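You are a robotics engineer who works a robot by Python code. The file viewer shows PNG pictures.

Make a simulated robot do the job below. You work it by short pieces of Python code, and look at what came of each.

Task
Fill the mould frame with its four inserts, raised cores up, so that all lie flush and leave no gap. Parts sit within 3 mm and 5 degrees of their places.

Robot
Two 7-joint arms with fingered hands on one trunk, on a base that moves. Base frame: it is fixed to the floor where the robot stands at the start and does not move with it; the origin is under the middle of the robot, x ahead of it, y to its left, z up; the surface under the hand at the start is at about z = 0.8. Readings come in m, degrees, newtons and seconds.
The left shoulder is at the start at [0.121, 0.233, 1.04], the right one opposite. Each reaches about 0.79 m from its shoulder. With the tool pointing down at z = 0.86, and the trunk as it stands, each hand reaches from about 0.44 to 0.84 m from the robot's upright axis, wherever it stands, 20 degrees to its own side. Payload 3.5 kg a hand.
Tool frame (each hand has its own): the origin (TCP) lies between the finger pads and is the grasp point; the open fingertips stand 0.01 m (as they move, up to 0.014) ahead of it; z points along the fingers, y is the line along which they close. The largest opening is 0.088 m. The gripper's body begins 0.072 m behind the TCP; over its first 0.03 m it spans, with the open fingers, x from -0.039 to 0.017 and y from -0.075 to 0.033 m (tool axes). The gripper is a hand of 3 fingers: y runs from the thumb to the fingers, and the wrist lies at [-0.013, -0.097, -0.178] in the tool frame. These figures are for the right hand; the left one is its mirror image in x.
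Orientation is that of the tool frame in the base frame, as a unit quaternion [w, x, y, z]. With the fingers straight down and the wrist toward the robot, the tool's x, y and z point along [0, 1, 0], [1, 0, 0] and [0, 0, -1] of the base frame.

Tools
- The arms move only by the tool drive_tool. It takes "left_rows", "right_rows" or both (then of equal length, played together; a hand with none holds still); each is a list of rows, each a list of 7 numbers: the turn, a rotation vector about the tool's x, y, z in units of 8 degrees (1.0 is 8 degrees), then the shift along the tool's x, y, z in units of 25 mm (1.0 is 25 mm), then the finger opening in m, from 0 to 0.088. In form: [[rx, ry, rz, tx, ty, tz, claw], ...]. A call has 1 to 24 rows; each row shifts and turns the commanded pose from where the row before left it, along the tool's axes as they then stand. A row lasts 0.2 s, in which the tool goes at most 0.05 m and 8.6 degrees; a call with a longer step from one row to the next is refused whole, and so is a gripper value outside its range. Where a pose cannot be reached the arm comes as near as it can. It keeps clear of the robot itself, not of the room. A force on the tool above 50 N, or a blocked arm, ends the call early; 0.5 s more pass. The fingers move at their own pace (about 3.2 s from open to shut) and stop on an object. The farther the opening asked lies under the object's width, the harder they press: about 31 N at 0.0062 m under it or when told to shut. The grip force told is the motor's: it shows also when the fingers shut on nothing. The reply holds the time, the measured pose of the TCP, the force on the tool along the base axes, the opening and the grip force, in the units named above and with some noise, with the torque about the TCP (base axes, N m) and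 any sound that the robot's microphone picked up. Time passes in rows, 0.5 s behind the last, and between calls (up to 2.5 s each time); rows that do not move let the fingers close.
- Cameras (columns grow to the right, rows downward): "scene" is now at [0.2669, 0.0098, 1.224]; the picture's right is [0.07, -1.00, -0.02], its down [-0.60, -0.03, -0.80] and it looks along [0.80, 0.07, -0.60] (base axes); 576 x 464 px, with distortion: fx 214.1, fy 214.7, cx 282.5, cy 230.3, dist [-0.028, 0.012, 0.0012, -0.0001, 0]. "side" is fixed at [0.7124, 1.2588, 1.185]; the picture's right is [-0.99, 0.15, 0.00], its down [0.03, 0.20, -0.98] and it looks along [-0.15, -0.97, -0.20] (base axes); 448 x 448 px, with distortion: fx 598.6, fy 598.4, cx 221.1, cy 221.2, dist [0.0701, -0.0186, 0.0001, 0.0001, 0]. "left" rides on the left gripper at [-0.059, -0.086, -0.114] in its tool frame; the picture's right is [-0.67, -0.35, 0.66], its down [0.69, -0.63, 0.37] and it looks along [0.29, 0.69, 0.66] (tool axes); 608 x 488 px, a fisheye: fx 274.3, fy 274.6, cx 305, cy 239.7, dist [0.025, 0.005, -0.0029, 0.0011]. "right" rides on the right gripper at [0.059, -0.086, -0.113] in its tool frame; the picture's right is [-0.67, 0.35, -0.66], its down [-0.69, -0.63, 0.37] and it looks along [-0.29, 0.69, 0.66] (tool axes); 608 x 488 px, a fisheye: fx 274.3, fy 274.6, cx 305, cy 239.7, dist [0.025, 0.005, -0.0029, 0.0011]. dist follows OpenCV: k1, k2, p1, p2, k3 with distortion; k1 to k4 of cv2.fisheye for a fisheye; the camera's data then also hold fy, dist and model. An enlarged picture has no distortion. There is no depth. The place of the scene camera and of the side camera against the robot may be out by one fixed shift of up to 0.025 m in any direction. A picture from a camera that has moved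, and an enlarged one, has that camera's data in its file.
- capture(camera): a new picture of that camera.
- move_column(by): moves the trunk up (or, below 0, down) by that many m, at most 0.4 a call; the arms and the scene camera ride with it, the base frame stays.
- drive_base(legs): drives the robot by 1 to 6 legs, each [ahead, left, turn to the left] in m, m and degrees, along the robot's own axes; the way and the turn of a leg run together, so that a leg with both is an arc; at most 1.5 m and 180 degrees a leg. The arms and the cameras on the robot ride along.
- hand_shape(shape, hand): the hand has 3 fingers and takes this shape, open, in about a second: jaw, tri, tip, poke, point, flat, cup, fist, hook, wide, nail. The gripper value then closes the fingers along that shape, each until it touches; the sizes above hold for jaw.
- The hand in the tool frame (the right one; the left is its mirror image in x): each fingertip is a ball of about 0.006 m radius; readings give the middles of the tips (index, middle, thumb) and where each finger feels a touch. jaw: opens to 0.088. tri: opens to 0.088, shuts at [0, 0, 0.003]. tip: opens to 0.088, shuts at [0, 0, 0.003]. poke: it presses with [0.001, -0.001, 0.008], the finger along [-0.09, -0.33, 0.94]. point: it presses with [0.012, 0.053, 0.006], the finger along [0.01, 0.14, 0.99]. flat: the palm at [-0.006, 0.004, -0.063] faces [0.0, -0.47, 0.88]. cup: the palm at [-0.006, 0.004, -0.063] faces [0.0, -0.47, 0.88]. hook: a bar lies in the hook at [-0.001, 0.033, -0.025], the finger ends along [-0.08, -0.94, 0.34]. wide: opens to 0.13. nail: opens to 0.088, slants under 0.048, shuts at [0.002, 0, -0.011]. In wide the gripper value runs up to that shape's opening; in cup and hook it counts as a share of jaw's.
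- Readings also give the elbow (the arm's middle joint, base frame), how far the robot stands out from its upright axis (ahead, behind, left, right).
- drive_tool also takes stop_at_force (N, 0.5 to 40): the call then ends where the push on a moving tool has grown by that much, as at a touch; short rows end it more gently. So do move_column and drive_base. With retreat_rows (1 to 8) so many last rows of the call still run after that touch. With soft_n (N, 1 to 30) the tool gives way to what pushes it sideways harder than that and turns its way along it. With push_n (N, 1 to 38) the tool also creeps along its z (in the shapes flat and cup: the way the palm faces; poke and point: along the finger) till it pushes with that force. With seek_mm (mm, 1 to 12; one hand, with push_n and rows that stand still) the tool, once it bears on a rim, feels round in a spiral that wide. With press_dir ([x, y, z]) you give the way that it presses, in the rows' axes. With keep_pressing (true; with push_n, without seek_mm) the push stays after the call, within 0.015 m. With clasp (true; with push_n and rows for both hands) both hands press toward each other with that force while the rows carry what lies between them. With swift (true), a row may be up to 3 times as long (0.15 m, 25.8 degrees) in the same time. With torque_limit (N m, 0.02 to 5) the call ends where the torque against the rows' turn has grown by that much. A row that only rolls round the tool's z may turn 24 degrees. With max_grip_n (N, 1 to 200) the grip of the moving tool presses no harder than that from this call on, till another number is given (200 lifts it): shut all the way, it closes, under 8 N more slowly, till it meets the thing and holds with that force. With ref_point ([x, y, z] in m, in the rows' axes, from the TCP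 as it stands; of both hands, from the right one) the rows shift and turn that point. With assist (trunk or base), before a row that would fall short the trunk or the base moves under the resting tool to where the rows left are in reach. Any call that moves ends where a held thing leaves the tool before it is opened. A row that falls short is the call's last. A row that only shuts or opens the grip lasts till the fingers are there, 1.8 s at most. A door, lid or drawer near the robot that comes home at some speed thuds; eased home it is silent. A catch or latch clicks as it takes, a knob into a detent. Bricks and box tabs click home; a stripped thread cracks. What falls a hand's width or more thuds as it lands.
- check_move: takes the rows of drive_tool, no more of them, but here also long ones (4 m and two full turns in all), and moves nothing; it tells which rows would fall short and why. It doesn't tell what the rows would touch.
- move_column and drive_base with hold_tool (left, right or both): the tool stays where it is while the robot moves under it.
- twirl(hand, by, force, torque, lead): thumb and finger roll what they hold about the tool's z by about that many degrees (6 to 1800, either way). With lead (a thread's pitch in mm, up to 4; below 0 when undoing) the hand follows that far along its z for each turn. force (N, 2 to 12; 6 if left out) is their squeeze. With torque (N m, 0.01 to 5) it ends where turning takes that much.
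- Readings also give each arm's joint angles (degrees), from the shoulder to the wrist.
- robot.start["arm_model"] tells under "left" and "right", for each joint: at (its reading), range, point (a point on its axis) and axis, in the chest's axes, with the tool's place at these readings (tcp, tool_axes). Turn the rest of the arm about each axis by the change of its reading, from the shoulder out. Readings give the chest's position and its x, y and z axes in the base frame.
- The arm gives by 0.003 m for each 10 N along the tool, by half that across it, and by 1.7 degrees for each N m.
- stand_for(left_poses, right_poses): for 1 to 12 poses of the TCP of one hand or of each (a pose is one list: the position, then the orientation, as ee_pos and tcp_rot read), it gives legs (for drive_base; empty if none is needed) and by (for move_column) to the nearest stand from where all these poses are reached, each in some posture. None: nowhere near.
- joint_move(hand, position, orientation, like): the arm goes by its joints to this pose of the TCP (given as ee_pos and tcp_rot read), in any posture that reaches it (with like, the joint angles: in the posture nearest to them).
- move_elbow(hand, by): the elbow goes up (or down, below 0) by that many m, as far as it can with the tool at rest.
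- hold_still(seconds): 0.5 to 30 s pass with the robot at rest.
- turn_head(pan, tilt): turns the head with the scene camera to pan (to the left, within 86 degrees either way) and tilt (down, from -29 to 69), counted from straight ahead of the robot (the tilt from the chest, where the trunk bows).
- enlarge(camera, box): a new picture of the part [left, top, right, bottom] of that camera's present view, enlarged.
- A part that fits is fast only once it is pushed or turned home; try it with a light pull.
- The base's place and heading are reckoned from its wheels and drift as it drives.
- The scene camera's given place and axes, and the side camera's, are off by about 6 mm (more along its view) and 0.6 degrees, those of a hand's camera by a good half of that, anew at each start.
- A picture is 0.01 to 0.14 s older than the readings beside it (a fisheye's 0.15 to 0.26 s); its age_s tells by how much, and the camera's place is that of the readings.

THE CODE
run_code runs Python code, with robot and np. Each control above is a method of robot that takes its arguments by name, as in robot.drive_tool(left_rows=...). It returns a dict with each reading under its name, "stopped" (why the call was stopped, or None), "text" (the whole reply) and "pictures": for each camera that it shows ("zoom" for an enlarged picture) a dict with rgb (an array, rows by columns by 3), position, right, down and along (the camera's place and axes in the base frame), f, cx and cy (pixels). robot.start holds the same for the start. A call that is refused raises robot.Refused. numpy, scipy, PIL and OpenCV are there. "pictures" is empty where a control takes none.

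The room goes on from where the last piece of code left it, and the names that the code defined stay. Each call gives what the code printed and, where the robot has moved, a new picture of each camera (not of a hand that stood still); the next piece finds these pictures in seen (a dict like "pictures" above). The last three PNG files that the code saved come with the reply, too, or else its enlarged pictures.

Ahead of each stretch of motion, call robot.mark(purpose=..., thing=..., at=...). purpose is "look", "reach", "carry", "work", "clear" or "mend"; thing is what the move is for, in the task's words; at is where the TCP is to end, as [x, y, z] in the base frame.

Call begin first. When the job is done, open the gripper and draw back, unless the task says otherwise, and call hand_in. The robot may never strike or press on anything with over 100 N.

Request:
begin()

```text
The code runs in /workdir/runs/start0.
clock: 0.0
left_ee_pos: [0.4133, 0.2927, 1.1334]
left_tcp_rot: [0.001, 0.707, 0.707, -0.001]
left_force: [-0.3, 0.3, 0.5]
left_torque: [-0.02, 0.01, -0.01]
left_opening: 0.0877
left_finger_force: 0.0
left_shape: jaw
left_fingertips: [[-0.0053, 0.0498, 0.0018], [0.0087, 0.0493, 0.0032], [0.0001, -0.0502, 0.0005]]
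left_joint angles: [101.7, 99.8, -28.3, 120.5, 149.3, -128.4, 98.1]
left_elbow: [0.1983, 0.5057, 1.143]
right_ee_pos: [0.4006, -0.0511, 1.0874]
right_tcp_rot: [0.0, 0.707, 0.707, 0.0]
right_force: [0.7, 0.4, 0.9]
right_torque: [-0.02, -0.01, 0.01]
right_opening: 0.0875
right_finger_force: 0.1
right_shape: jaw
right_fingertips: [[0.0052, 0.0489, 0.0018], [-0.009, 0.0503, 0.0034], [0.0009, -0.0507, 0.0007]]
right_joint angles: [141.1, 60.0, -69.9, 123.9, -121.1, 118.3, -124.0]
right_elbow: [0.3216, -0.35, 1.2415]
trunk travel left (down, up): [-0.121, 0.334]
robot x, y, heading: [0.0024, -0.0046, 0.0]
stands out: [0.478, 0.238, 0.574, 0.409]
chest position: [0.0605, 0.0005, 1.0337]
chest axes: [[0.9566, -0.0003, -0.2915], [0.0, 1.0, -0.0009], [0.2915, 0.0009, 0.9566]]
head pan, tilt: [4.1, 20.1]
at 0 s; pictures: scene, right, left, side
```

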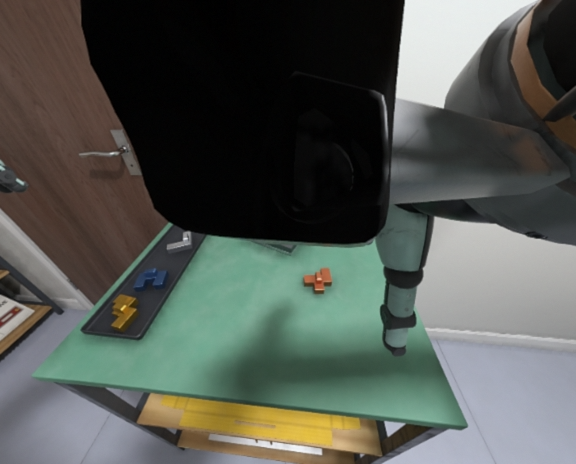

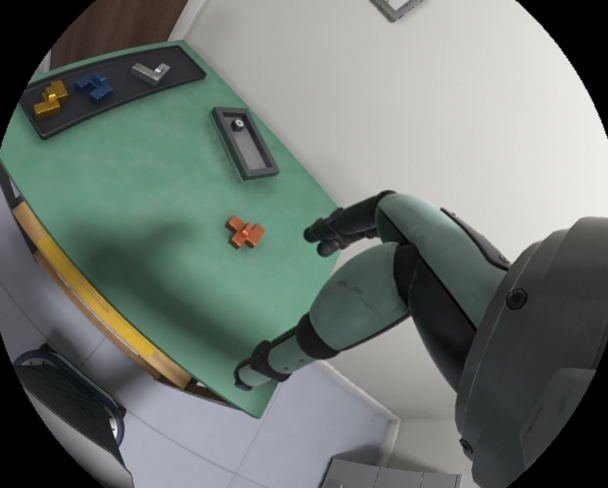

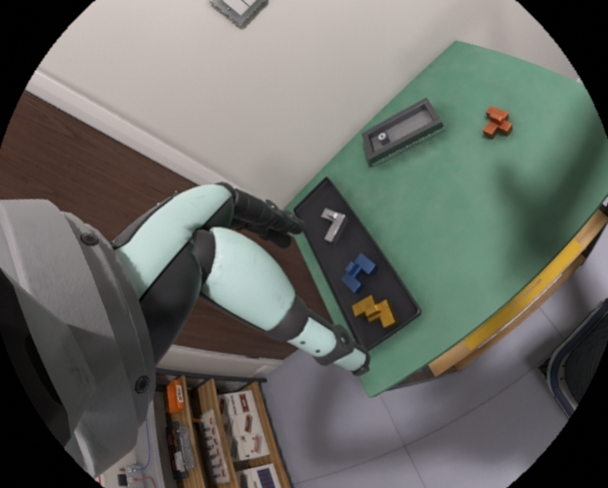

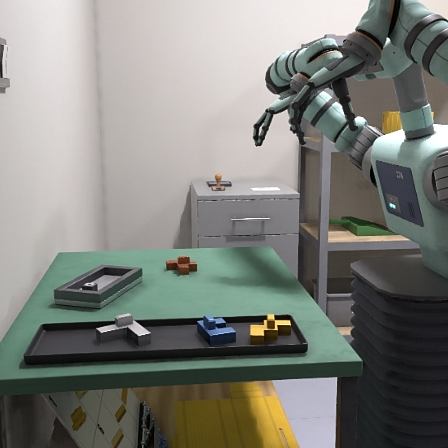

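```python
print(robot.start.keys())
print(robot.start['arm_model'])
for k,v in robot.start['pictures'].items():
    print(k,{a:b for a,b in v.items() if a!='rgb'}, v['rgb'].shape)
Z={}
def zoom(name,cam,box):
    r=robot.enlarge(camera=cam,box=box)
    Z[name]=r['pictures']['zoom']
    print(name,{a:b for a,b in Z[name].items() if a!='rgb'}, Z[name]['rgb'].shape)
    return r
r=zoom('r_frame','right',[195,95,295,195])
print(r['text'])
zoom('l_frame','left',[350,80,455,185])
zoom('s_frame','side',[45,230,155,340])
```

```text
dict_keys(['stopped', 'text', 'clock', 'left_ee_pos', 'left_tcp_rot', 'left_force', 'left_torque', 'left_opening', 'left_finger_force', 'left_shape', 'left_fingertips', 'left_joint angles', 'left_elbow', 'right_ee_pos', 'right_tcp_rot', 'right_force', 'right_torque', 'right_opening', 'right_finger_force', 'right_shape', 'right_fingertips', 'right_joint angles', 'right_elbow', 'trunk travel left (down, up)', 'robot x, y, heading', 'stands out', 'chest position', 'chest axes', 'head pan, tilt', 'pictures', 'arm_model'])
{'left': {'at': [101.67, 99.8, -28.28, 120.5, 149.34, -128.37, 98.13], 'range': [[-66.0, 170.0], [-23.0, 147.0], [-147.0, 147.0], [2.0, 144.0], [-164.0, 164.0], [-164.0, 164.0], [-172.0, 172.0]], 'point': [[0.036, 0.1721, 0.0005], [0.0554, 0.2324, 0.0235], [0.0667, 0.3173, 0.0524], [0.101, 0.5054, 0.1456], [0.1244, 0.4532, 0.2226], [0.1588, 0.3033, 0.3414], [0.2034, 0.3033, 0.3092]], 'axis': [[0.0013, -0.9551, -0.2963], [-0.2056, -0.2903, 0.9346], [-0.1245, -0.9395, -0.3192], [0.9522, -0.0227, -0.3046], [-0.1772, 0.7713, -0.6113], [-0.9078, 0.1219, -0.4014], [-0.8102, -0.0007, 0.5861]], 'slides': [False, False, False, False, False, False, False], 'tcp': [0.3038, 0.2907, 0.2], 'tool_axes': [[-0.0008, 1.0, 0.0001], [0.9557, 0.0007, 0.2944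], [0.2944, 0.0003, -0.9557]]}, 'right': {'at': [141.11, 60.0, -69.9, 123.95, -121.08, 118.31, -124.02], 'range': [[-66.0, 170.0], [-23.0, 147.0], [-147.0, 147.0], [2.0, 144.0], [-164.0, 164.0], [-164.0, 164.0], [-172.0, 172.0]], 'point': [[0.0361, -0.1739, 0.0003], [0.0485, -0.2309, 0.0341], [0.0899, -0.2743, 0.1016], [0.1902, -0.3506, 0.273], [0.1899, -0.2577, 0.2967], [0.1613, -0.0655, 0.2927], [0.2059, -0.0654, 0.2605]], 'axis': [[-0.0008, -0.9556, 0.2947], [0.7805, -0.1848, -0.5972], [0.4581, -0.481, 0.7476], [-0.8792, -0.121, 0.4608], [-0.147, 0.9889, -0.0207], [-0.0166, 0.485, -0.8744], [0.8099, 0.0015, -0.5866]], 'slides': [False, False, False, False, False, False, False], 'tcp': [0.3061, -0.0525, 0.1512], 'tool_axes': [[-0.0014, 1.0, 0.0006], [0.9559, 0.0011, 0.2938], [0.2938, 0.001, -0.9559]]}}
scene {'position': array([0.2669, 0.0098, 1.224 ]), 'right': array([ 0.0681, -0.9975, -0.0198]), 'down': array([-0.601 , -0.0251, -0.7988]), 'along': array([ 0.7963,  0.0663, -0.6012]), 'f': 214.1, 'cx': 282.5, 'cy': 230.3, 'fy': 214.7, 'dist': array([-0.028 ,  0.012 ,  0.0012, -0.0001,  0.    ]), 'model': 'radial', 'age_s': 0.025} (464, 576, 3)
right {'position': array([0.3183, 0.0088, 1.2001]), 'right': array([ 0.3498, -0.6694,  0.6555]), 'down': array([-0.6289, -0.6863, -0.3652]), 'along': array([ 0.6943, -0.2845, -0.661 ]), 'f': 274.3, 'cx': 305.0, 'cy': 239.7, 'fy': 274.6, 'dist': array([ 0.025 ,  0.005 , -0.0029,  0.0011]), 'model': 'fisheye', 'age_s': 0.231} (488, 608, 3)
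left {'position': array([0.3268, 0.2328, 1.2456]), 'right': array([-0.3477, -0.672 , -0.654 ]), 'down': array([-0.6303,  0.6838, -0.3676]), 'along': array([ 0.6941,  0.2844, -0.6613]), 'f': 274.3, 'cx': 305.0, 'cy': 239.7, 'fy': 274.6, 'dist': array([ 0.025 ,  0.005 , -0.0029,  0.0011]), 'model': 'fisheye', 'age_s': 0.239} (488, 608, 3)
side {'position': array([0.7124, 1.2588, 1.185 ]), 'right': array([-0.9889,  0.1485,  0.    ]), 'down': array([ 0.0298,  0.1982, -0.9797]), 'along': array([-0.1455, -0.9688, -0.2004]), 'f': 598.6, 'cx': 221.1, 'cy': 221.2, 'fy': 598.4, 'dist': array([ 0.0701, -0.0186,  0.0001,  0.0001,  0.    ]), 'model': 'radial', 'age_s': 0.071} (448, 448, 3)
r_frame {'position': array([0.3183, 0.0088, 1.2001]), 'right': array([ 0.3498, -0.6694,  0.6555]), 'down': array([-0.6289, -0.6863, -0.3652]), 'along': array([ 0.6943, -0.2845, -0.661 ]), 'f': 1360.9, 'cx': 644.9, 'cy': 831.1, 'age_s': 0.231} (608, 608, 3)
4.96 times; it has an f, cx and cy of its own
l_frame {'position': array([0.3268, 0.2328, 1.2456]), 'right': array([-0.3477, -0.672 , -0.654 ]), 'down': array([-0.6303,  0.6838, -0.3676]), 'along': array([ 0.6941,  0.2844, -0.6613]), 'f': 1158.8, 'cx': -189.7, 'cy': 843.6, 'age_s': 0.239} (608, 608, 3)
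s_frame {'position': array([0.7124, 1.2588, 1.185 ]), 'right': array([-0.9889,  0.1485,  0.    ]), 'down': array([ 0.0298,  0.1982, -0.9797]), 'along': array([-0.1455, -0.9688, -0.2004]), 'f': 2445.7, 'cx': 716.2, 'cy': -35.8, 'age_s': 0.071} (448, 448, 3)
at 0 s; pictures: 002_zoom.png, 003_zoom.png, 004_zoom.png
```

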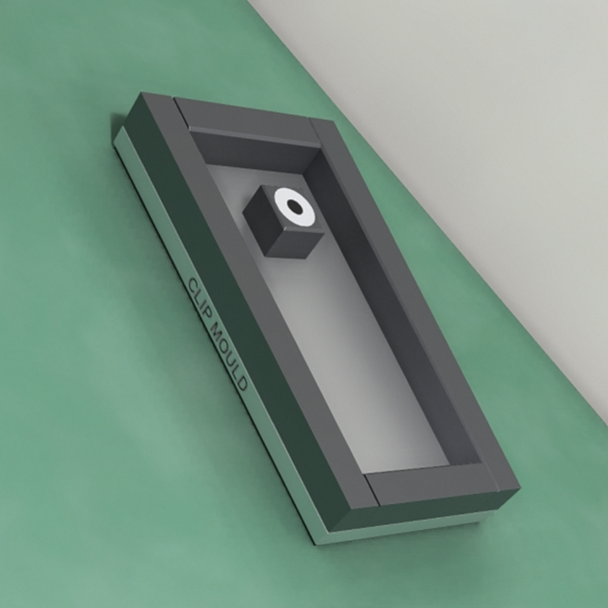

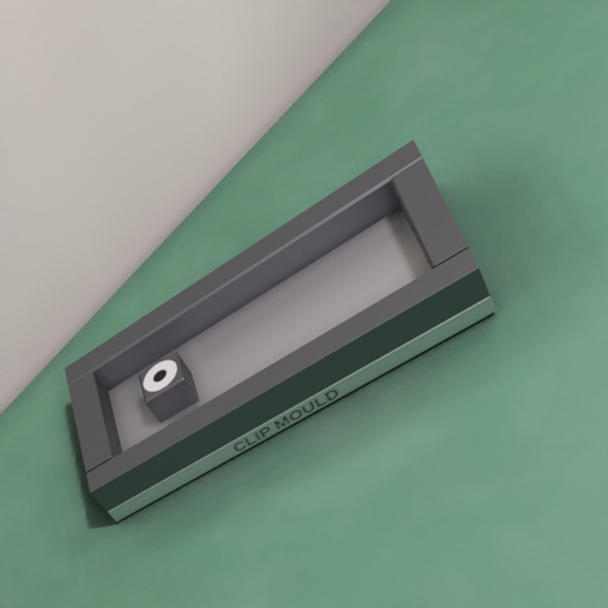

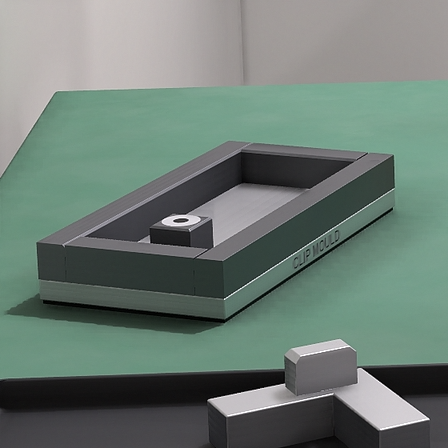

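```python
zoom('r_or','right',[212,200,276,264])
zoom('l_or','left',[466,92,530,156])
zoom('c_or','scene',[286,250,350,314])
```

```text
r_or {'position': array([0.3183, 0.0088, 1.2001]), 'right': array([ 0.3498, -0.6694,  0.6555]), 'down': array([-0.6289, -0.6863, -0.3652]), 'along': array([ 0.6943, -0.2845, -0.661 ]), 'f': 2268.1, 'cx': 825.6, 'cy': 370.3, 'age_s': 0.231} (608, 608, 3)
l_or {'position': array([0.3268, 0.2328, 1.2456]), 'right': array([-0.3477, -0.672 , -0.654 ]), 'down': array([-0.6303,  0.6838, -0.3676]), 'along': array([ 0.6941,  0.2844, -0.6613]), 'f': 1204.0, 'cx': -819.0, 'cy': 984.4, 'age_s': 0.239} (608, 608, 3)
c_or {'position': array([0.2669, 0.0098, 1.224 ]), 'right': array([ 0.0681, -0.9975, -0.0198]), 'down': array([-0.601 , -0.0251, -0.7988]), 'along': array([ 0.7963,  0.0663, -0.6012]), 'f': 1535.9, 'cx': 32.1, 'cy': -141.1, 'age_s': 0.025} (461, 576, 3)
at 0 s; pictures: 005_zoom.png, 006_zoom.png, 007_zoom.png
```

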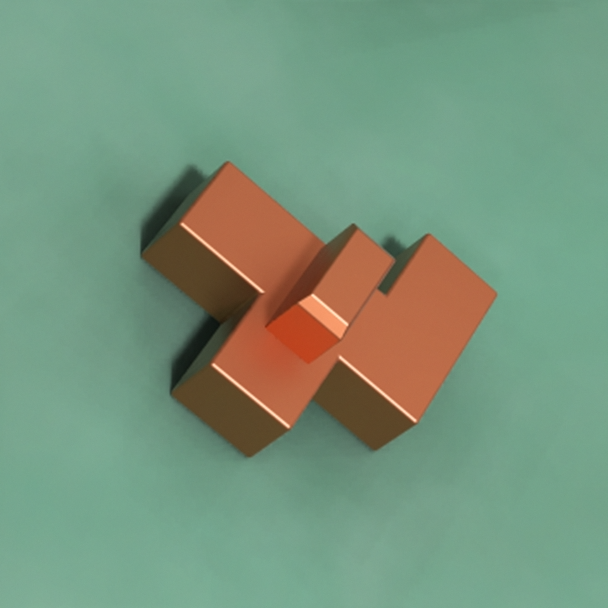

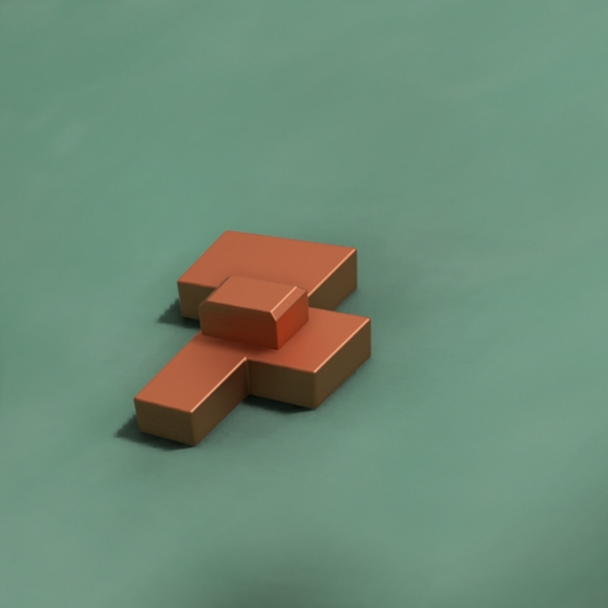

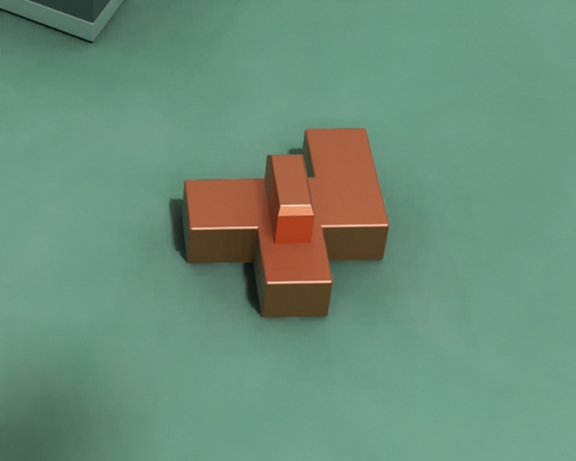

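```python
zoom('l_si','left',[302,192,366,256])
zoom('l_bl','left',[326,240,390,304])
zoom('l_ye','left',[342,278,406,342])
```

```text
l_si {'position': array([0.3268, 0.2328, 1.2456]), 'right': array([-0.3477, -0.672 , -0.654 ]), 'down': array([-0.6303,  0.6838, -0.3676]), 'along': array([ 0.6941,  0.2844, -0.6613]), 'f': 2268.1, 'cx': 58.0, 'cy': 437.4, 'age_s': 0.239} (608, 608, 3)
l_bl {'position': array([0.3268, 0.2328, 1.2456]), 'right': array([-0.3477, -0.672 , -0.654 ]), 'down': array([-0.6303,  0.6838, -0.3676]), 'along': array([ 0.6941,  0.2844, -0.6613]), 'f': 2268.1, 'cx': -151.4, 'cy': 24.2, 'age_s': 0.239} (608, 608, 3)
l_ye {'position': array([0.3268, 0.2328, 1.2456]), 'right': array([-0.3477, -0.672 , -0.654 ]), 'down': array([-0.6303,  0.6838, -0.3676]), 'along': array([ 0.6941,  0.2844, -0.6613]), 'f': 2268.1, 'cx': -307.3, 'cy': -318.2, 'age_s': 0.239} (608, 608, 3)
at 0 s; pictures: 008_zoom.png, 009_zoom.png, 010_zoom.png
```

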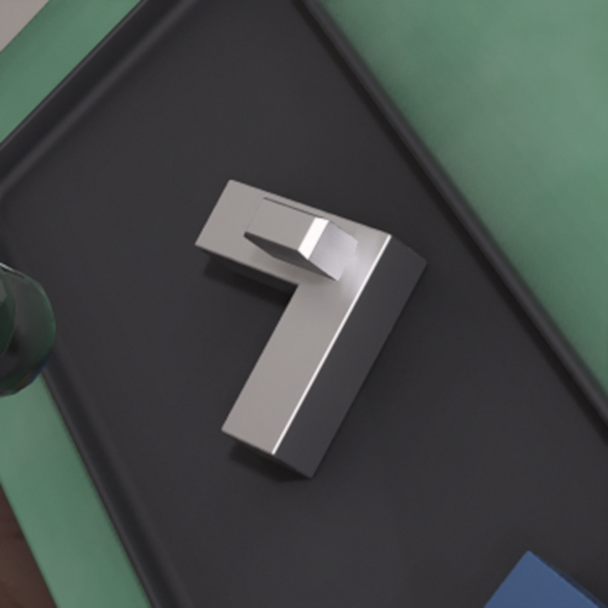

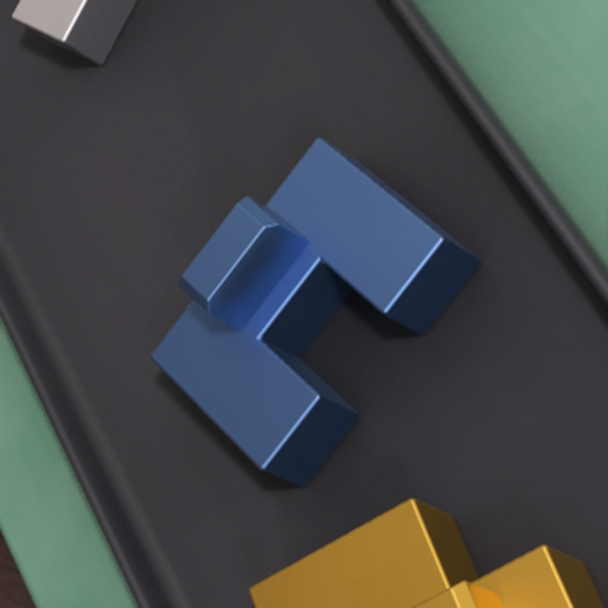

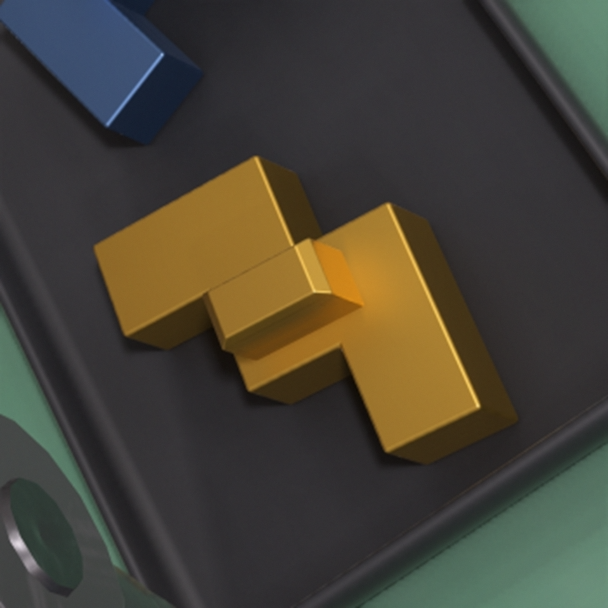

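```python
zoom('s_si','side',[86,292,161,367])
zoom('s_bl','side',[178,292,253,367])
zoom('s_ye','side',[232,292,307,367])
```

```text
s_si {'position': array([0.7124, 1.2588, 1.185 ]), 'right': array([-0.9889,  0.1485,  0.    ]), 'down': array([ 0.0298,  0.1982, -0.9797]), 'along': array([-0.1455, -0.9688, -0.2004]), 'f': 3590.3, 'cx': 806.6, 'cy': -422.9, 'age_s': 0.071} (448, 448, 3)
s_bl {'position': array([0.7124, 1.2588, 1.185 ]), 'right': array([-0.9889,  0.1485,  0.    ]), 'down': array([ 0.0298,  0.1982, -0.9797]), 'along': array([-0.1455, -0.9688, -0.2004]), 'f': 3578.7, 'cx': 257.3, 'cy': -421.7, 'age_s': 0.071} (448, 448, 3)
s_ye {'position': array([0.7124, 1.2588, 1.185 ]), 'right': array([-0.9889,  0.1485,  0.    ]), 'down': array([ 0.0298,  0.1982, -0.9797]), 'along': array([-0.1455, -0.9688, -0.2004]), 'f': 3582.6, 'cx': -65.0, 'cy': -422.2, 'age_s': 0.071} (448, 448, 3)
at 0 s; pictures: 011_zoom.png, 012_zoom.png, 013_zoom.png
```

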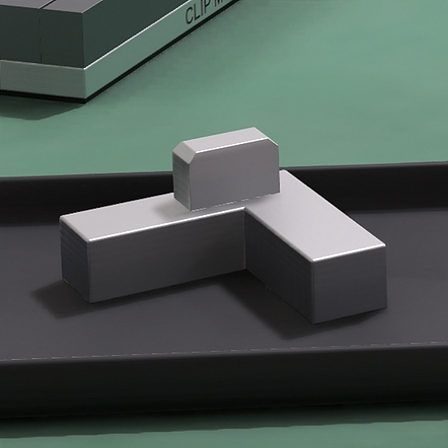

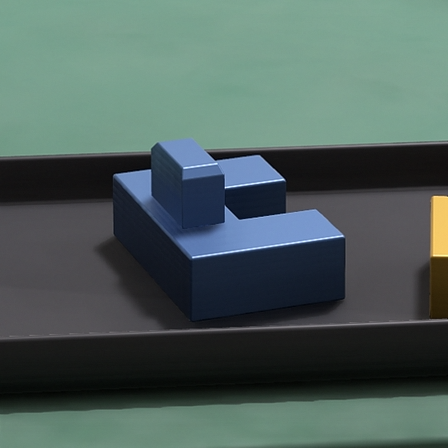

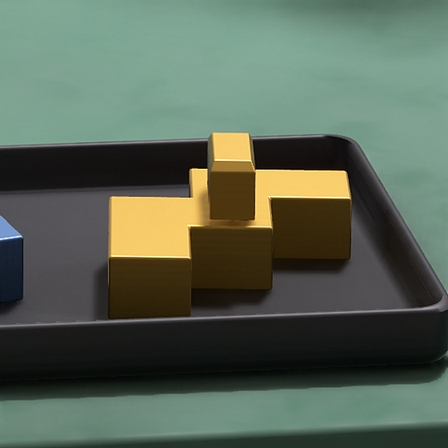

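```python
zoom('r_si','right',[118,40,182,104])
zoom('r_bl','right',[62,55,126,119])
zoom('r_ye','right',[20,68,84,132])
```

```text
r_si {'position': array([0.3183, 0.0088, 1.2001]), 'right': array([ 0.3498, -0.6694,  0.6555]), 'down': array([-0.6289, -0.6863, -0.3652]), 'along': array([ 0.6943, -0.2845, -0.661 ]), 'f': 1234.3, 'cx': 1242.7, 'cy': 1316.5, 'age_s': 0.231} (608, 608, 3)
r_bl {'position': array([0.3183, 0.0088, 1.2001]), 'right': array([ 0.3498, -0.6694,  0.6555]), 'down': array([-0.6289, -0.6863, -0.3652]), 'along': array([ 0.6943, -0.2845, -0.661 ]), 'f': 911.9, 'cx': 1347.4, 'cy': 1064.5, 'age_s': 0.231} (608, 608, 3)
r_ye {'position': array([0.3183, 0.0088, 1.2001]), 'right': array([ 0.3498, -0.6694,  0.6555]), 'down': array([-0.6289, -0.6863, -0.3652]), 'along': array([ 0.6943, -0.2845, -0.661 ]), 'f': 375.8, 'cx': 805.7, 'cy': 805.7, 'age_s': 0.231} (608, 608, 3)
at 0 s; pictures: 014_zoom.png, 015_zoom.png, 016_zoom.png
```

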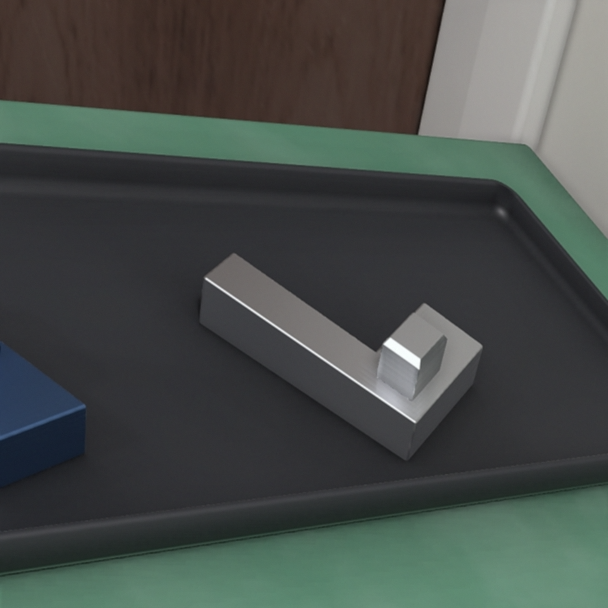

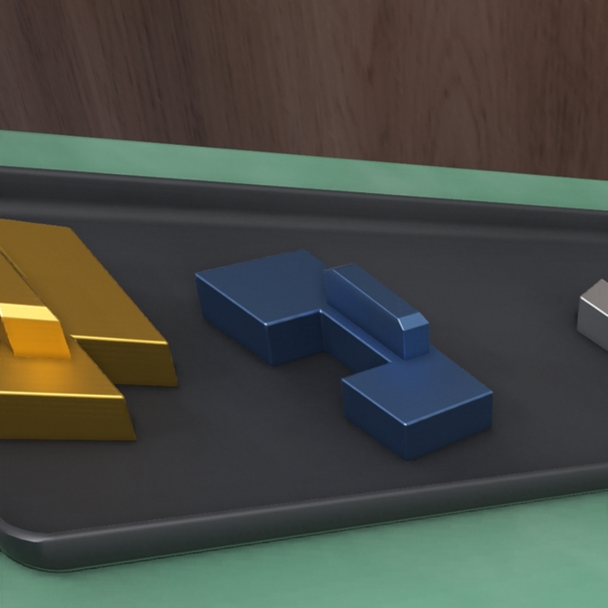

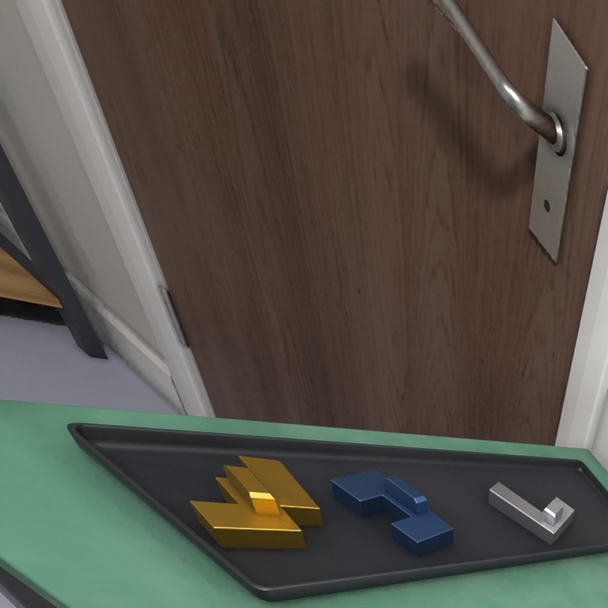

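```python
zoom('c_bl','scene',[118,245,182,309])
zoom('c_ye','scene',[92,280,156,344])
zoom('s_or','side',[144,228,219,303])
```

```text
c_bl {'position': array([0.2669, 0.0098, 1.224 ]), 'right': array([ 0.0681, -0.9975, -0.0198]), 'down': array([-0.601 , -0.0251, -0.7988]), 'along': array([ 0.7963,  0.0663, -0.6012]), 'f': 1526.1, 'cx': 1242.1, 'cy': -104.8, 'age_s': 0.025} (461, 576, 3)
c_ye {'position': array([0.2669, 0.0098, 1.224 ]), 'right': array([ 0.0681, -0.9975, -0.0198]), 'down': array([-0.601 , -0.0251, -0.7988]), 'along': array([ 0.7963,  0.0663, -0.6012]), 'f': 1520.2, 'cx': 1427.6, 'cy': -354.2, 'age_s': 0.025} (461, 576, 3)
s_or {'position': array([0.7124, 1.2588, 1.185 ]), 'right': array([-0.9889,  0.1485,  0.    ]), 'down': array([ 0.0298,  0.1982, -0.9797]), 'along': array([-0.1455, -0.9688, -0.2004]), 'f': 3578.7, 'cx': 460.5, 'cy': -40.7, 'age_s': 0.071} (448, 448, 3)
at 0 s; pictures: 017_zoom.png, 018_zoom.png, 019_zoom.png
```

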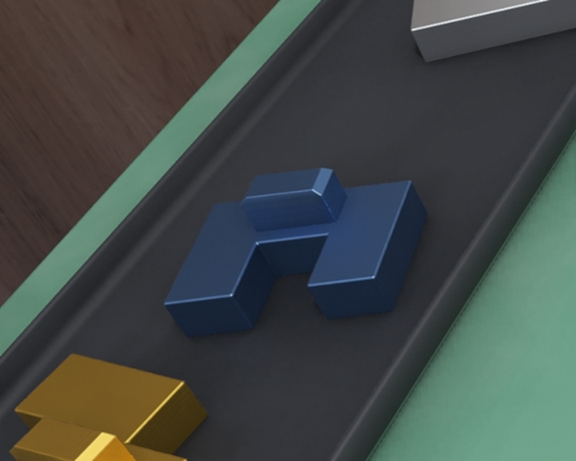

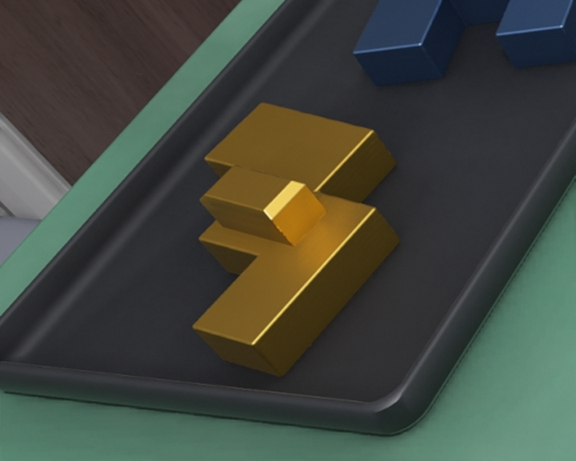

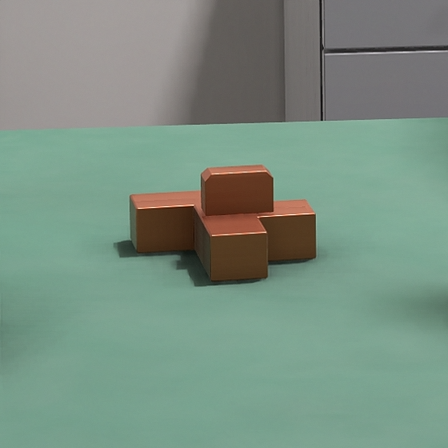

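```python
import cv2
from PIL import Image
from scipy.optimize import least_squares
from scipy.spatial.transform import Rotation as Rot
np.set_printoptions(precision=4,suppress=True,linewidth=150)
def ray(p,uv):
    d=p['along']+p['right']*(uv[0]-p['cx'])/p['f']+p['down']*(uv[1]-p['cy'])/p['f']
    return np.array(p['position']),d/np.linalg.norm(d)
def tri(obs):
    A=np.zeros((3,3));b=np.zeros(3)
    rs=[ray(Z[n],uv) for n,uv in obs]
    for o,d in rs:
        M=np.eye(3)-np.outer(d,d);A+=M;b+=M@o
    x=np.linalg.solve(A,b)
    return x,[round(1000*np.linalg.norm(np.cross(x-o,d)),1) for o,d in rs]
def onz(n,uv,z):
    o,d=ray(Z[n],uv);return o+d*(z-o[2])/d[2]
FR={'r_frame':[(141,92),(334,121),(520,488),(351,508),(294,206)],'l_frame':[(90,492),(65,369),(414,141),(479,267),(160,375)],'s_frame':[(223,261),(37,242),(227,141),(394,155),(181,221)]}
P=[]
for i in range(5):
    x,e=tri([(n,FR[n][i]) for n in FR]);print(x,e, tri([(n,FR[n][i]) for n in ['r_frame','l_frame']]));P.append(x)
print([np.linalg.norm(P[i]-P[(i+1)%4]) for i in range(4)])
print('or',tri([('r_or',(181,223)),('l_or',(192,411)),('c_or',(185,228)),('s_or',(267,232))]))
print('or',tri([('r_or',(213,364)),('l_or',(315,372)),('c_or',(265,282)),('s_or',(315,212))]))
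print('or bottom',tri([('r_or',(172,393)),('l_or',(315,408)),('c_or',(264,316)),('s_or',(316,257))]))
print('or',tri([('r_or',(497,293)),('l_or',(227,231)),('c_or',(366,129))]))
print('si',tri([('l_si',(273,453)),('s_si',(385,245)),('r_si',(205,277))]))
print('si',tri([('l_si',(390,235)),('s_si',(285,170)),('r_si',(416,422))]))
print('si b',tri([('l_si',(311,477)),('s_si',(386,307)),('r_si',(199,322))]))
print('bl',tri([('l_bl',(263,468)),('s_bl',(345,236)),('c_bl',(166,303))]))
print('ye',tri([('l_ye',(479,407)),('s_ye',(346,171)),('c_ye',(253,344))]))
```

```text
[0.7809 0.1832 0.8378] [np.float64(2.9), np.float64(5.2), np.float64(7.1)] (array([0.791 , 0.1835, 0.8339]), [np.float64(1.4), np.float64(1.4)])
[0.866  0.1429 0.8376] [np.float64(2.8), np.float64(4.3), np.float64(6.0)] (array([0.877 , 0.1428, 0.8335]), [np.float64(0.8), np.float64(0.8)])
[ 0.7875 -0.0175  0.8383] [np.float64(2.9), np.float64(5.0), np.float64(6.6)] (array([ 0.7989, -0.0207,  0.8332]), [np.float64(1.2), np.float64(1.2)])
[0.7021 0.023  0.8392] [np.float64(3.5), np.float64(5.9), np.float64(8.3)] (array([0.7127, 0.0204, 0.8344]), [np.float64(1.4), np.float64(1.4)])
[0.8029 0.1214 0.8385] [np.float64(2.6), np.float64(5.1), np.float64(6.9)] (array([0.812 , 0.1208, 0.8357]), [np.float64(1.4), np.float64(1.4)])
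[np.float64(0.09414887149247506), np.float64(0.178598237873087), np.float64(0.09446202220700009), np.float64(0.17847986109950503)]
or (array([ 0.6011, -0.0104,  0.8269]), [np.float64(5.3), np.float64(8.1), np.float64(4.1), np.float64(8.4)])
or (array([ 0.5812, -0.0338,  0.8268]), [np.float64(5.0), np.float64(8.3), np.float64(4.3), np.float64(8.6)])
or bottom (array([ 0.5815, -0.034 ,  0.8094]), [np.float64(5.0), np.float64(8.8), np.float64(4.7), np.float64(9.1)])
or (array([ 0.659 , -0.076 ,  0.8171]), [np.float64(1.5), np.float64(4.1), np.float64(5.4)])
si (array([0.6966, 0.3613, 0.8287]), [np.float64(5.5), np.float64(8.4), np.float64(3.3)])
si (array([0.7216, 0.3037, 0.8291]), [np.float64(5.3), np.float64(7.9), np.float64(3.2)])
si b (array([0.6969, 0.3618, 0.8115]), [np.float64(5.7), np.float64(8.4), np.float64(3.1)])
bl (array([0.5619, 0.3816, 0.83  ]), [np.float64(12.2), np.float64(5.9), np.float64(6.9)])
ye (array([0.4674, 0.3492, 0.8295]), [np.float64(13.8), np.float64(6.7), np.float64(7.2)])
at 0 s; pictures: none, as the robot has not moved
```

```python
CELLS={'or':[(0,0),(0,1),(-1,0),(0,-1),(1,-1)],
       'si':[(0,0),(1,0),(2,0),(0,1),(0,2)],
       'bl':[(0,0),(0,1),(0,-1),(-1,1),(-1,-1)],
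       'ye':[(0,0),(0,1),(1,1),(1,2),(-1,0)]}
def outline(cells):
    S=set(cells);E={}
    for (i,j) in S:
        c=[(i-.5,j-.5),(i+.5,j-.5),(i+.5,j+.5),(i-.5,j+.5)]
        for k,(di,dj) in enumerate([(0,-1),(1,0),(0,1),(-1,0)]):
            if (i+di,j+dj) not in S: E[c[k]]=c[(k+1)%4]
    p0=min(E);L=[p0]
    while E[L[-1]]!=p0: L.append(E[L[-1]])
    out=[]
    for k in range(len(L)):
        a=np.subtract(L[k],L[k-1]);b=np.subtract(L[(k+1)%len(L)],L[k])
        if abs(a[0]*b[1]-a[1]*b[0])>.5:
            out.append((L[k],np.array([-a[1],a[0]])+np.array([-b[1],b[0]])))
    return out
OUT={k:dict(outline(v)) for k,v in CELLS.items()}
T_,B_=1,0
OBS=[]
def add(o,pt,lev,**kw):
    for n,uv in kw.items(): OBS.append((o,pt,lev,n+'_'+o,uv))
add('or',(-.5,1.5),T_,r=(181,223),l=(192,411),c=(185,228),s=(267,232))
add('or',(.5,1.5),T_,r=(229,161),l=(135,399),c=(185,181),s=(210,235))
add('or',(-.5,.5),T_,r=(264,293),l=(247,357),c=(258,227),s=(257,216))
add('or',(-1.5,.5),T_,r=(213,364),l=(315,372),c=(265,282),s=(315,212))
add('or',(-1.5,-.5),T_,r=(290,429),l=(370,318),c=(331,281),s=(308,200))
add('or',(-.5,-.5),T_,r=(339,356),c=(321,226))
add('or',(-.5,-1.5),T_,r=(417,422),l=(357,249),c=(387,224))
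add('or',(1.5,-1.5),T_,r=(497,293),l=(227,231),c=(366,129),s=(130,195))
add('or',(1.5,-.5),T_,r=(429,233),l=(178,281),c=(305,130),s=(135,208))
add('or',(-.5,1.5),B_,r=(143,257),l=(194,445),c=(189,262),s=(268,277))
add('or',(-1.5,.5),B_,r=(172,393),l=(315,408),c=(264,316),s=(316,257))
add('or',(-1.5,-.5),B_,r=(249,458),l=(370,356),c=(327,315))
add('or',(-.5,-1.5),B_,r=(375,450),c=(382,258))
add('si',(-.5,-.5),T_,l=(390,235),s=(285,170),r=(416,422))
add('si',(-.5,2.5),T_,l=(273,453),s=(385,245),r=(205,277))
add('si',(.5,2.5),T_,l=(221,430),s=(313,261),r=(234,253))
add('si',(.5,.5),T_,l=(298,285),s=(245,206))
add('si',(2.5,.5),T_,l=(195,244),s=(88,241),r=(425,303))
add('si',(2.5,-.5),T_,l=(230,180),s=(59,217),r=(483,347))
add('si',(-.5,2.5),B_,l=(311,477),s=(386,307),r=(199,322))
add('si',(-.5,-.5),B_,l=(426,262),r=(408,460))
add('si',(2.5,.5),B_,s=(90,302))
add('bl',(-1.5,1.5),T_,l=(263,468),s=(345,236),c=(166,303),r=(195,274))
add('bl',(-1.5,.5),T_,l=(320,396),s=(318,209),c=(233,295),r=(268,323))
add('bl',(.5,1.5),T_,l=(151,355),s=(192,256),c=(216,204),r=(305,250))
add('bl',(.5,-1.5),T_,l=(319,138),s=(113,174),c=(411,181))
add('bl',(-1.5,-1.5),T_,l=(443,238),s=(261,155),c=(375,277),r=(406,425))
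add('bl',(-1.5,-.5),T_,l=(385,311),s=(286,180),c=(309,286),r=(342,380))
add('bl',(-.5,-.5),T_,l=(321,258),c=(329,234))
add('bl',(-.5,.5),T_,l=(259,338),c=(258,243),r=(321,310))
add('bl',(-1.5,1.5),B_,l=(302,488),s=(344,298),c=(187,336))
add('bl',(-1.5,-1.5),B_,l=(480,262),c=(392,310),r=(409,460))
add('bl',(.5,1.5),B_,s=(192,320))
add('ye',(-1.5,-.5),T_,l=(479,407),s=(346,171),c=(253,344))
add('ye',(-1.5,.5),T_,l=(387,451),s=(351,198),c=(192,327))
add('ye',(.5,-.5),T_,l=(389,203),s=(190,169),c=(375,208))
add('ye',(-.5,.5),T_,l=(342,345),s=(269,197))
add('ye',(-.5,1.5),T_,l=(250,391),s=(272,226),c=(199,239))
add('ye',(1.5,.5),T_,l=(256,156),s=(110,197),c=(373,131))
add('ye',(1.5,2.5),T_,l=(94,247),s=(109,256),c=(262,102))
add('ye',(.5,2.5),T_,l=(126,336),s=(190,257),c=(204,158))
add('ye',(-1.5,-.5),B_,l=(518,420),c=(277,377))
add('ye',(-1.5,.5),B_,l=(426,464),s=(350,258))
add('ye',(-.5,1.5),B_,l=(290,404),s=(272,288))
add('ye',(1.5,.5),B_,l=(296,173),c=(396,163))
for i,pt in enumerate([(1,1),(1,-1),(-1,-1),(-1,1)]):
    add('frame',pt,T_,r=FR['r_frame'][i],l=FR['l_frame'][i],s=FR['s_frame'][i])
add('frame',(1,1),B_,r=(112,146),l=(117,523),s=(224,322))
add('frame',(-1,1),B_,r=(316,546),l=(496,314),s=(394,208))
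add('frame',(1,-1),B_,s=(42,304))
def camR(p): return np.array([p['right'],p['down'],p['along']]).T
def orth(M):
    u,s,v=np.linalg.svd(M);return u@v
def proj(p,X,d=np.zeros(6)):
    R=orth(camR(p))@Rot.from_rotvec(d[3:]).as_matrix();o=p['position']+orth(camR(p))@d[:3]
    Y=(np.asarray(X)-o)@R
    return np.stack([p['cx']+p['f']*Y[...,0]/Y[...,2],p['cy']+p['f']*Y[...,1]/Y[...,2]],-1)
def rz(a): 
    c,s=np.cos(a),np.sin(a);return np.array([[c,-s,0],[s,c,0],[0,0,1.]])
names=['or','si','bl','ye','frame']
def unpack(x):
    D={k:x[6*i:6*i+6] for i,k in enumerate('rlcs')}
    Pz={k:x[24+3*i:27+3*i] for i,k in enumerate(names)}
    return D,Pz,x[39:]
def res(x):
    D,Pz,(c,g,h,zt,ztr,L,W,H)=unpack(x);r=[]
    for o,pt,lev,n,uv in OBS:
        if o=='frame': q=np.array([pt[0]*L/2,pt[1]*W/2,zt+H*lev])
        else:
            xy=np.array(pt)*c+OUT[o][pt]*g;q=np.array([*xy,(zt if o=='or' else ztr)+h*lev])
        X=rz(Pz[o][2])@q+[Pz[o][0],Pz[o][1],0]
        r+=list((proj(Z[n],X,D[n[0]])-uv)/1.0)
    for k in 'rl': r+=list(D[k][:3]/.003)+list(D[k][3:]/np.radians(.35))
    for k in 'cs': r+=list(D[k][:3]/.015)+list(D[k][3:]/np.radians(.6))
    return np.array(r)
x0=np.r_[np.zeros(24),.62,-.045,0,.74,.32,.4,.6,.35,-.4,.51,.36,-.17,.795,.08,1.12,.022,.0005,.018,.803,.806,.18,.095,.03]
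s=least_squares(res,x0,loss='soft_l1',x_scale=.01)
D0,Pz,G=unpack(s.x)
print(np.sqrt(np.mean(s.fun**2)),np.abs(s.fun).max())
for k in D0: print(k,D0[k][:3]*1000,np.degrees(D0[k][3:]))
for k in Pz: print(k,Pz[k][:2],np.degrees(Pz[k][2]))
print(G*1000)
```

```text
0.816261541718044 5.283722154152969
r [ 0.6857 -0.2194  1.0313] [ 0.0333 -0.1954  0.0029]
l [-0.4152  1.6705 -1.79  ] [-0.2022 -0.0089  0.1451]
c [ 0.3644 -2.5725 19.5599] [0.0964 0.4018 0.265 ]
s [-12.9548  11.3989   8.8675] [ 0.3418 -0.2366  0.1742]
or [ 0.6244 -0.0445] 3.846354954780297
si [0.737  0.3217] 23.47652376420283
bl [0.6132 0.3574] 11.953132001115977
ye [0.5133 0.3525] -11.247686437934751
frame [0.7955 0.0829] 64.50906969198647
[ 21.796    0.6701  16.934  802.278  805.6766 181.7813  94.3706  28.6917]
at 0 s; pictures: none, as the robot has not moved
```

```python
zoom('r_fa','right',[205,98,255,148])
zoom('r_fb','right',[232,138,282,188])
zoom('s_fa','side',[52,255,112,315])
def corr(p,d):
    R0=orth(camR(p));R=R0@Rot.from_rotvec(d[3:]).as_matrix()
    q=dict(p);q['position']=p['position']+R0@d[:3];q['right'],q['down'],q['along']=R.T;return q
def tri2(obs):
    A=np.zeros((3,3));b=np.zeros(3)
    rs=[ray(corr(Z[n],D0[n[0]]),uv) for n,uv in obs]
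    for o,d in rs:
        M=np.eye(3)-np.outer(d,d);A+=M;b+=M@o
    x=np.linalg.solve(A,b)
    return x,np.array([round(1000*np.linalg.norm(np.cross(x-o,d)),1) for o,d in rs])
def loc(o,**kw):
    x,e=tri2([(k+'_'+o,v) for k,v in kw.items()])
    z0=G[3] if o in('or','frame') else G[4]
    print(o,(rz(-Pz[o][2])@(x-[*Pz[o][:2],z0])*1000).round(1),e)
loc('or',r=(313,294),l=(270,311),c=(280,206),s=(267,171))
loc('or',r=(349,326),l=(296,287),c=(311,206))
loc('or',r=(354,224),l=(208,303),c=(271,156),s=(207,173))
loc('or',r=(266,326),l=(277,348),c=(276,242),s=(273,211))
loc('or',r=(308,363),c=(312,242))
loc('or',l=(201,334),s=(202,214))
loc('si',l=(336,280),s=(280,193),r=(377,375))
loc('si',l=(359,240),r=(414,399))
loc('si',l=(245,232),s=(194,151))
loc('si',l=(299,251),s=(270,138),r=(391,338))
loc('bl',l=(239,330),s=(224,223),c=(254,230))
loc('bl',l=(207,301),s=(217,163),c=(249,194))
loc('bl',l=(268,225),s=(190,138),c=(311,190))
loc('bl',l=(308,240),c=(334,222),r=(403,359))
loc('ye',l=(363,305),c=(294,246))
loc('ye',l=(248,361),s=(254,219),c=(219,225))
loc('ye',l=(224,337),s=(250,160),c=(204,193))
loc('ye',l=(314,291),s=(246,133),c=(263,210))
loc('ye',l=(296,247),s=(214,133),c=(290,180))
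loc('frame',r=(294,206),l=(160,375),s=(181,221))
loc('frame',r=(305,259),l=(197,398))
loc('frame',r=(265,256),l=(160,421))
loc('frame',r=(303,174),l=(108,390))
loc('frame',r=(321,148),l=(95,373))
loc('frame',l=(392,180),s=(240,152))
```

```text
r_fa {'position': array([0.3183, 0.0088, 1.2001]), 'right': array([ 0.3498, -0.6694,  0.6555]), 'down': array([-0.6289, -0.6863, -0.3652]), 'along': array([ 0.6943, -0.2845, -0.661 ]), 'f': 2268.1, 'cx': 992.4, 'cy': 1369.1, 'age_s': 0.231} (608, 608, 3)
r_fb {'position': array([0.3183, 0.0088, 1.2001]), 'right': array([ 0.3498, -0.6694,  0.6555]), 'down': array([-0.6289, -0.6863, -0.3652]), 'along': array([ 0.6943, -0.2845, -0.661 ]), 'f': 2268.1, 'cx': 722.7, 'cy': 969.0, 'age_s': 0.231} (608, 608, 3)
s_fa {'position': array([0.7124, 1.2588, 1.185 ]), 'right': array([-0.9889,  0.1485,  0.    ]), 'down': array([ 0.0298,  0.1982, -0.9797]), 'along': array([-0.1455, -0.9688, -0.2004]), 'f': 4478.2, 'cx': 1259.4, 'cy': -251.4, 'age_s': 0.071} (448, 448, 3)
or [-14.8   4.8  32.9] [0.1 0.5 0.3 0.3]
or [-14.2  -5.1  31.9] [0.1 0.2 0.3]
or [ 6.5  5.2 32.6] [0.8 1.  0.5 1.4]
or [-16.7   5.6  17.6] [0.3 0.4 0.4 0.2]
or [-16.9  -5.9  17.3] [0.4 0.4]
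or [ 9.4  5.4 17.5] [0.5 0.5]
si [-1.6  5.9 17.6] [0.2 0.4 0.2]
si [-2.6 -6.1 18.8] [0.4 0.4]
si [21.4  5.  33.2] [0.4 0.4]
si [ 0.1  4.8 32.9] [0.1 0.2 0.3]
bl [-5.2 13.5 17.7] [0.3 0.2 0.4]
bl [-4.4 10.3 33.1] [0.6 0.2 0.8]
bl [ -4.8 -10.5  32.8] [0.6 0.4 0.7]
bl [ -6.4 -12.5  18.7] [0.5 0.2 0.3]
ye [-5.4  3.  16.9] [0.1 0.1]
ye [-5.5 29.3 17.9] [0.4 0.1 0.4]
ye [-4.5 26.  33.1] [0.1 0.1 0.2]
ye [-4.5  5.2 32.9] [0.1 0.4 0.4]
ye [ 4.6  5.3 33. ] [0.2 0.2 0.3]
frame [43.7  0.1 29.3] [0.3 0.5 0.3]
frame [ 37.8 -13.3   0.2] [6.1 6.1]
frame [ 63.6 -29.  -25.1] [1.8 1.8]
frame [ 76.2 -33.1  11.8] [0. 0.]
frame [ 75.8 -32.1  27.9] [0.6 0.6]
frame [-77.4 -33.4  27.4] [0. 0.]
at 0 s; pictures: 020_zoom.png, 021_zoom.png, 022_zoom.png
```

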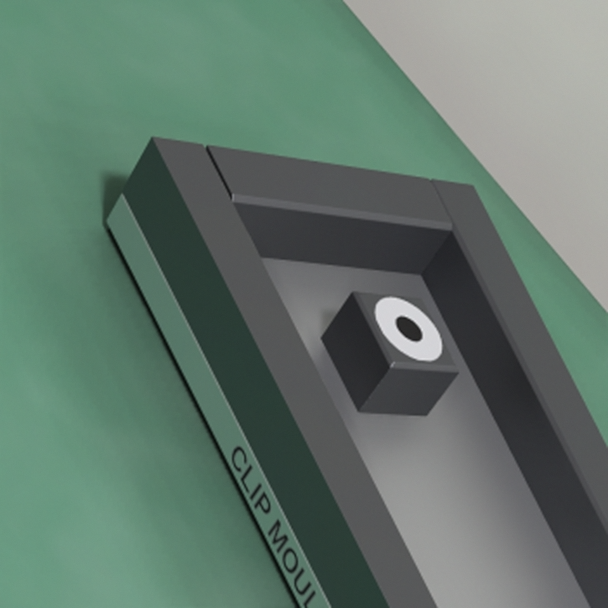

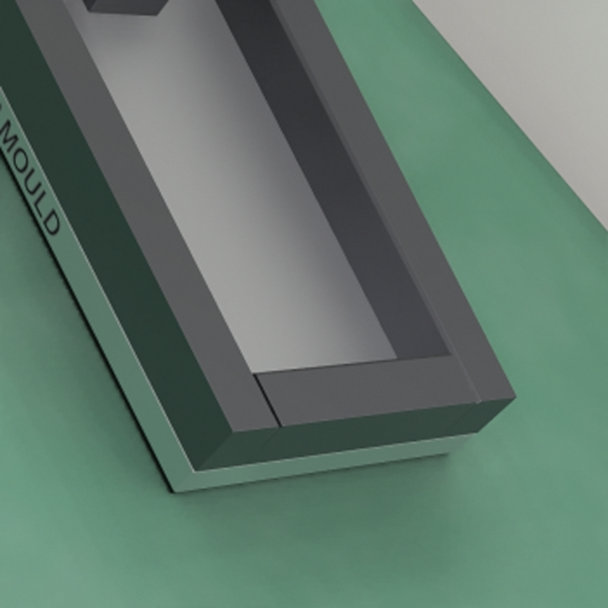

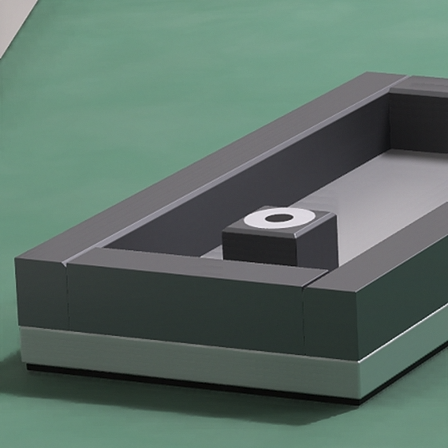

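```python
import itertools
free={(u,v) for u in range(-3,4) for v in(-1,0,1)}-{(2,0)}
def plc(o):
    L=[]
    for k in range(4):
        R=np.round(rz(k*np.pi/2)[:2,:2]).astype(int)
        for t in free:
            S=frozenset(tuple(int(a) for a in R@c+t) for c in CELLS[o])
            if S<=free: L.append((k,t,S))
    return L
sols=[c for c in itertools.product(*[plc(o) for o in names[:4]]) if len(frozenset().union(*[a[2] for a in c]))==20]
print(len(sols))
for so in sols:
    for v in (1,0,-1):
        print(' '.join(next((o for o,a in zip(names,so) if (u,v) in a[2]),'##') for u in range(-3,4)))
    print([(o,a[0],a[1]) for o,a in zip(names,so)])
SOL={o:(a[0],a[1]) for o,a in zip(names,sols[0])}
CORE={'or':(-.0038,0,0),'si':(.0109,0,0),'bl':(0,0,np.pi/2),'ye':(0,.0158,np.pi/2)}
c=G[0]
def toolR(yaw):  # yaw: heading of tool y
    return rz(yaw)@np.array([[0,1,0],[1,0,0],[0,0,-1.]])
def quat(R):
    q=Rot.from_matrix(R).as_quat();return [float(q[3]),*map(float,q[:3])]
def wrap(a): return (a+180)%360-180
for o in names[:4]:
    pk=rz(Pz[o][2])@[*CORE[o][:2],0]+[*Pz[o][:2],0]
    k,t=SOL[o];F=Pz['frame']
    pl=rz(F[2])@(rz(k*np.pi/2)@[*CORE[o][:2],0]+[t[0]*c,t[1]*c,0])+[*F[:2],0]
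    y0=np.degrees(Pz[o][2]+CORE[o][2])+90;y1=np.degrees(F[2]+k*np.pi/2+CORE[o][2])+90
    print(o,pk,pl,'yaw',wrap(y0),'->',wrap(y1),' or ',wrap(y0+180),'->',wrap(y1+180),'turn',wrap(y1-y0))
```

```text
1
bl bl or ye si si si
bl or or ye ye ## si
bl bl or or ye ye si
[('or', 0, (-1, 0)), ('si', 2, (3, 1)), ('bl', 2, (-3, 0)), ('ye', 3, (0, 0))]
or [ 0.6206 -0.0448  0.    ] [0.7845 0.0598 0.    ] yaw 93.84635495478028 -> 154.5090696919865  or  -86.15364504521972 -> -25.490930308013503 turn 60.66271473720616
si [0.747  0.3261 0.    ] [0.7993 0.1415 0.    ] yaw 113.47652376420285 -> -25.490930308013503  or  -66.52347623579715 -> 154.5090696919865 turn -138.96745407221636
bl [0.6132 0.3574 0.    ] [0.7674 0.0239 0.    ] yaw -168.046867998884 -> 64.5090696919865  or  11.953132001116046 -> -115.4909303080135 turn -127.44406230912949
ye [0.5164 0.368  0.    ] [0.8023 0.0972 0.    ] yaw 168.75231356206524 -> 154.5090696919865  or  -11.247686437934817 -> -25.490930308013503 turn -14.243243870078686
at 0 s; pictures: none, as the robot has not moved
```

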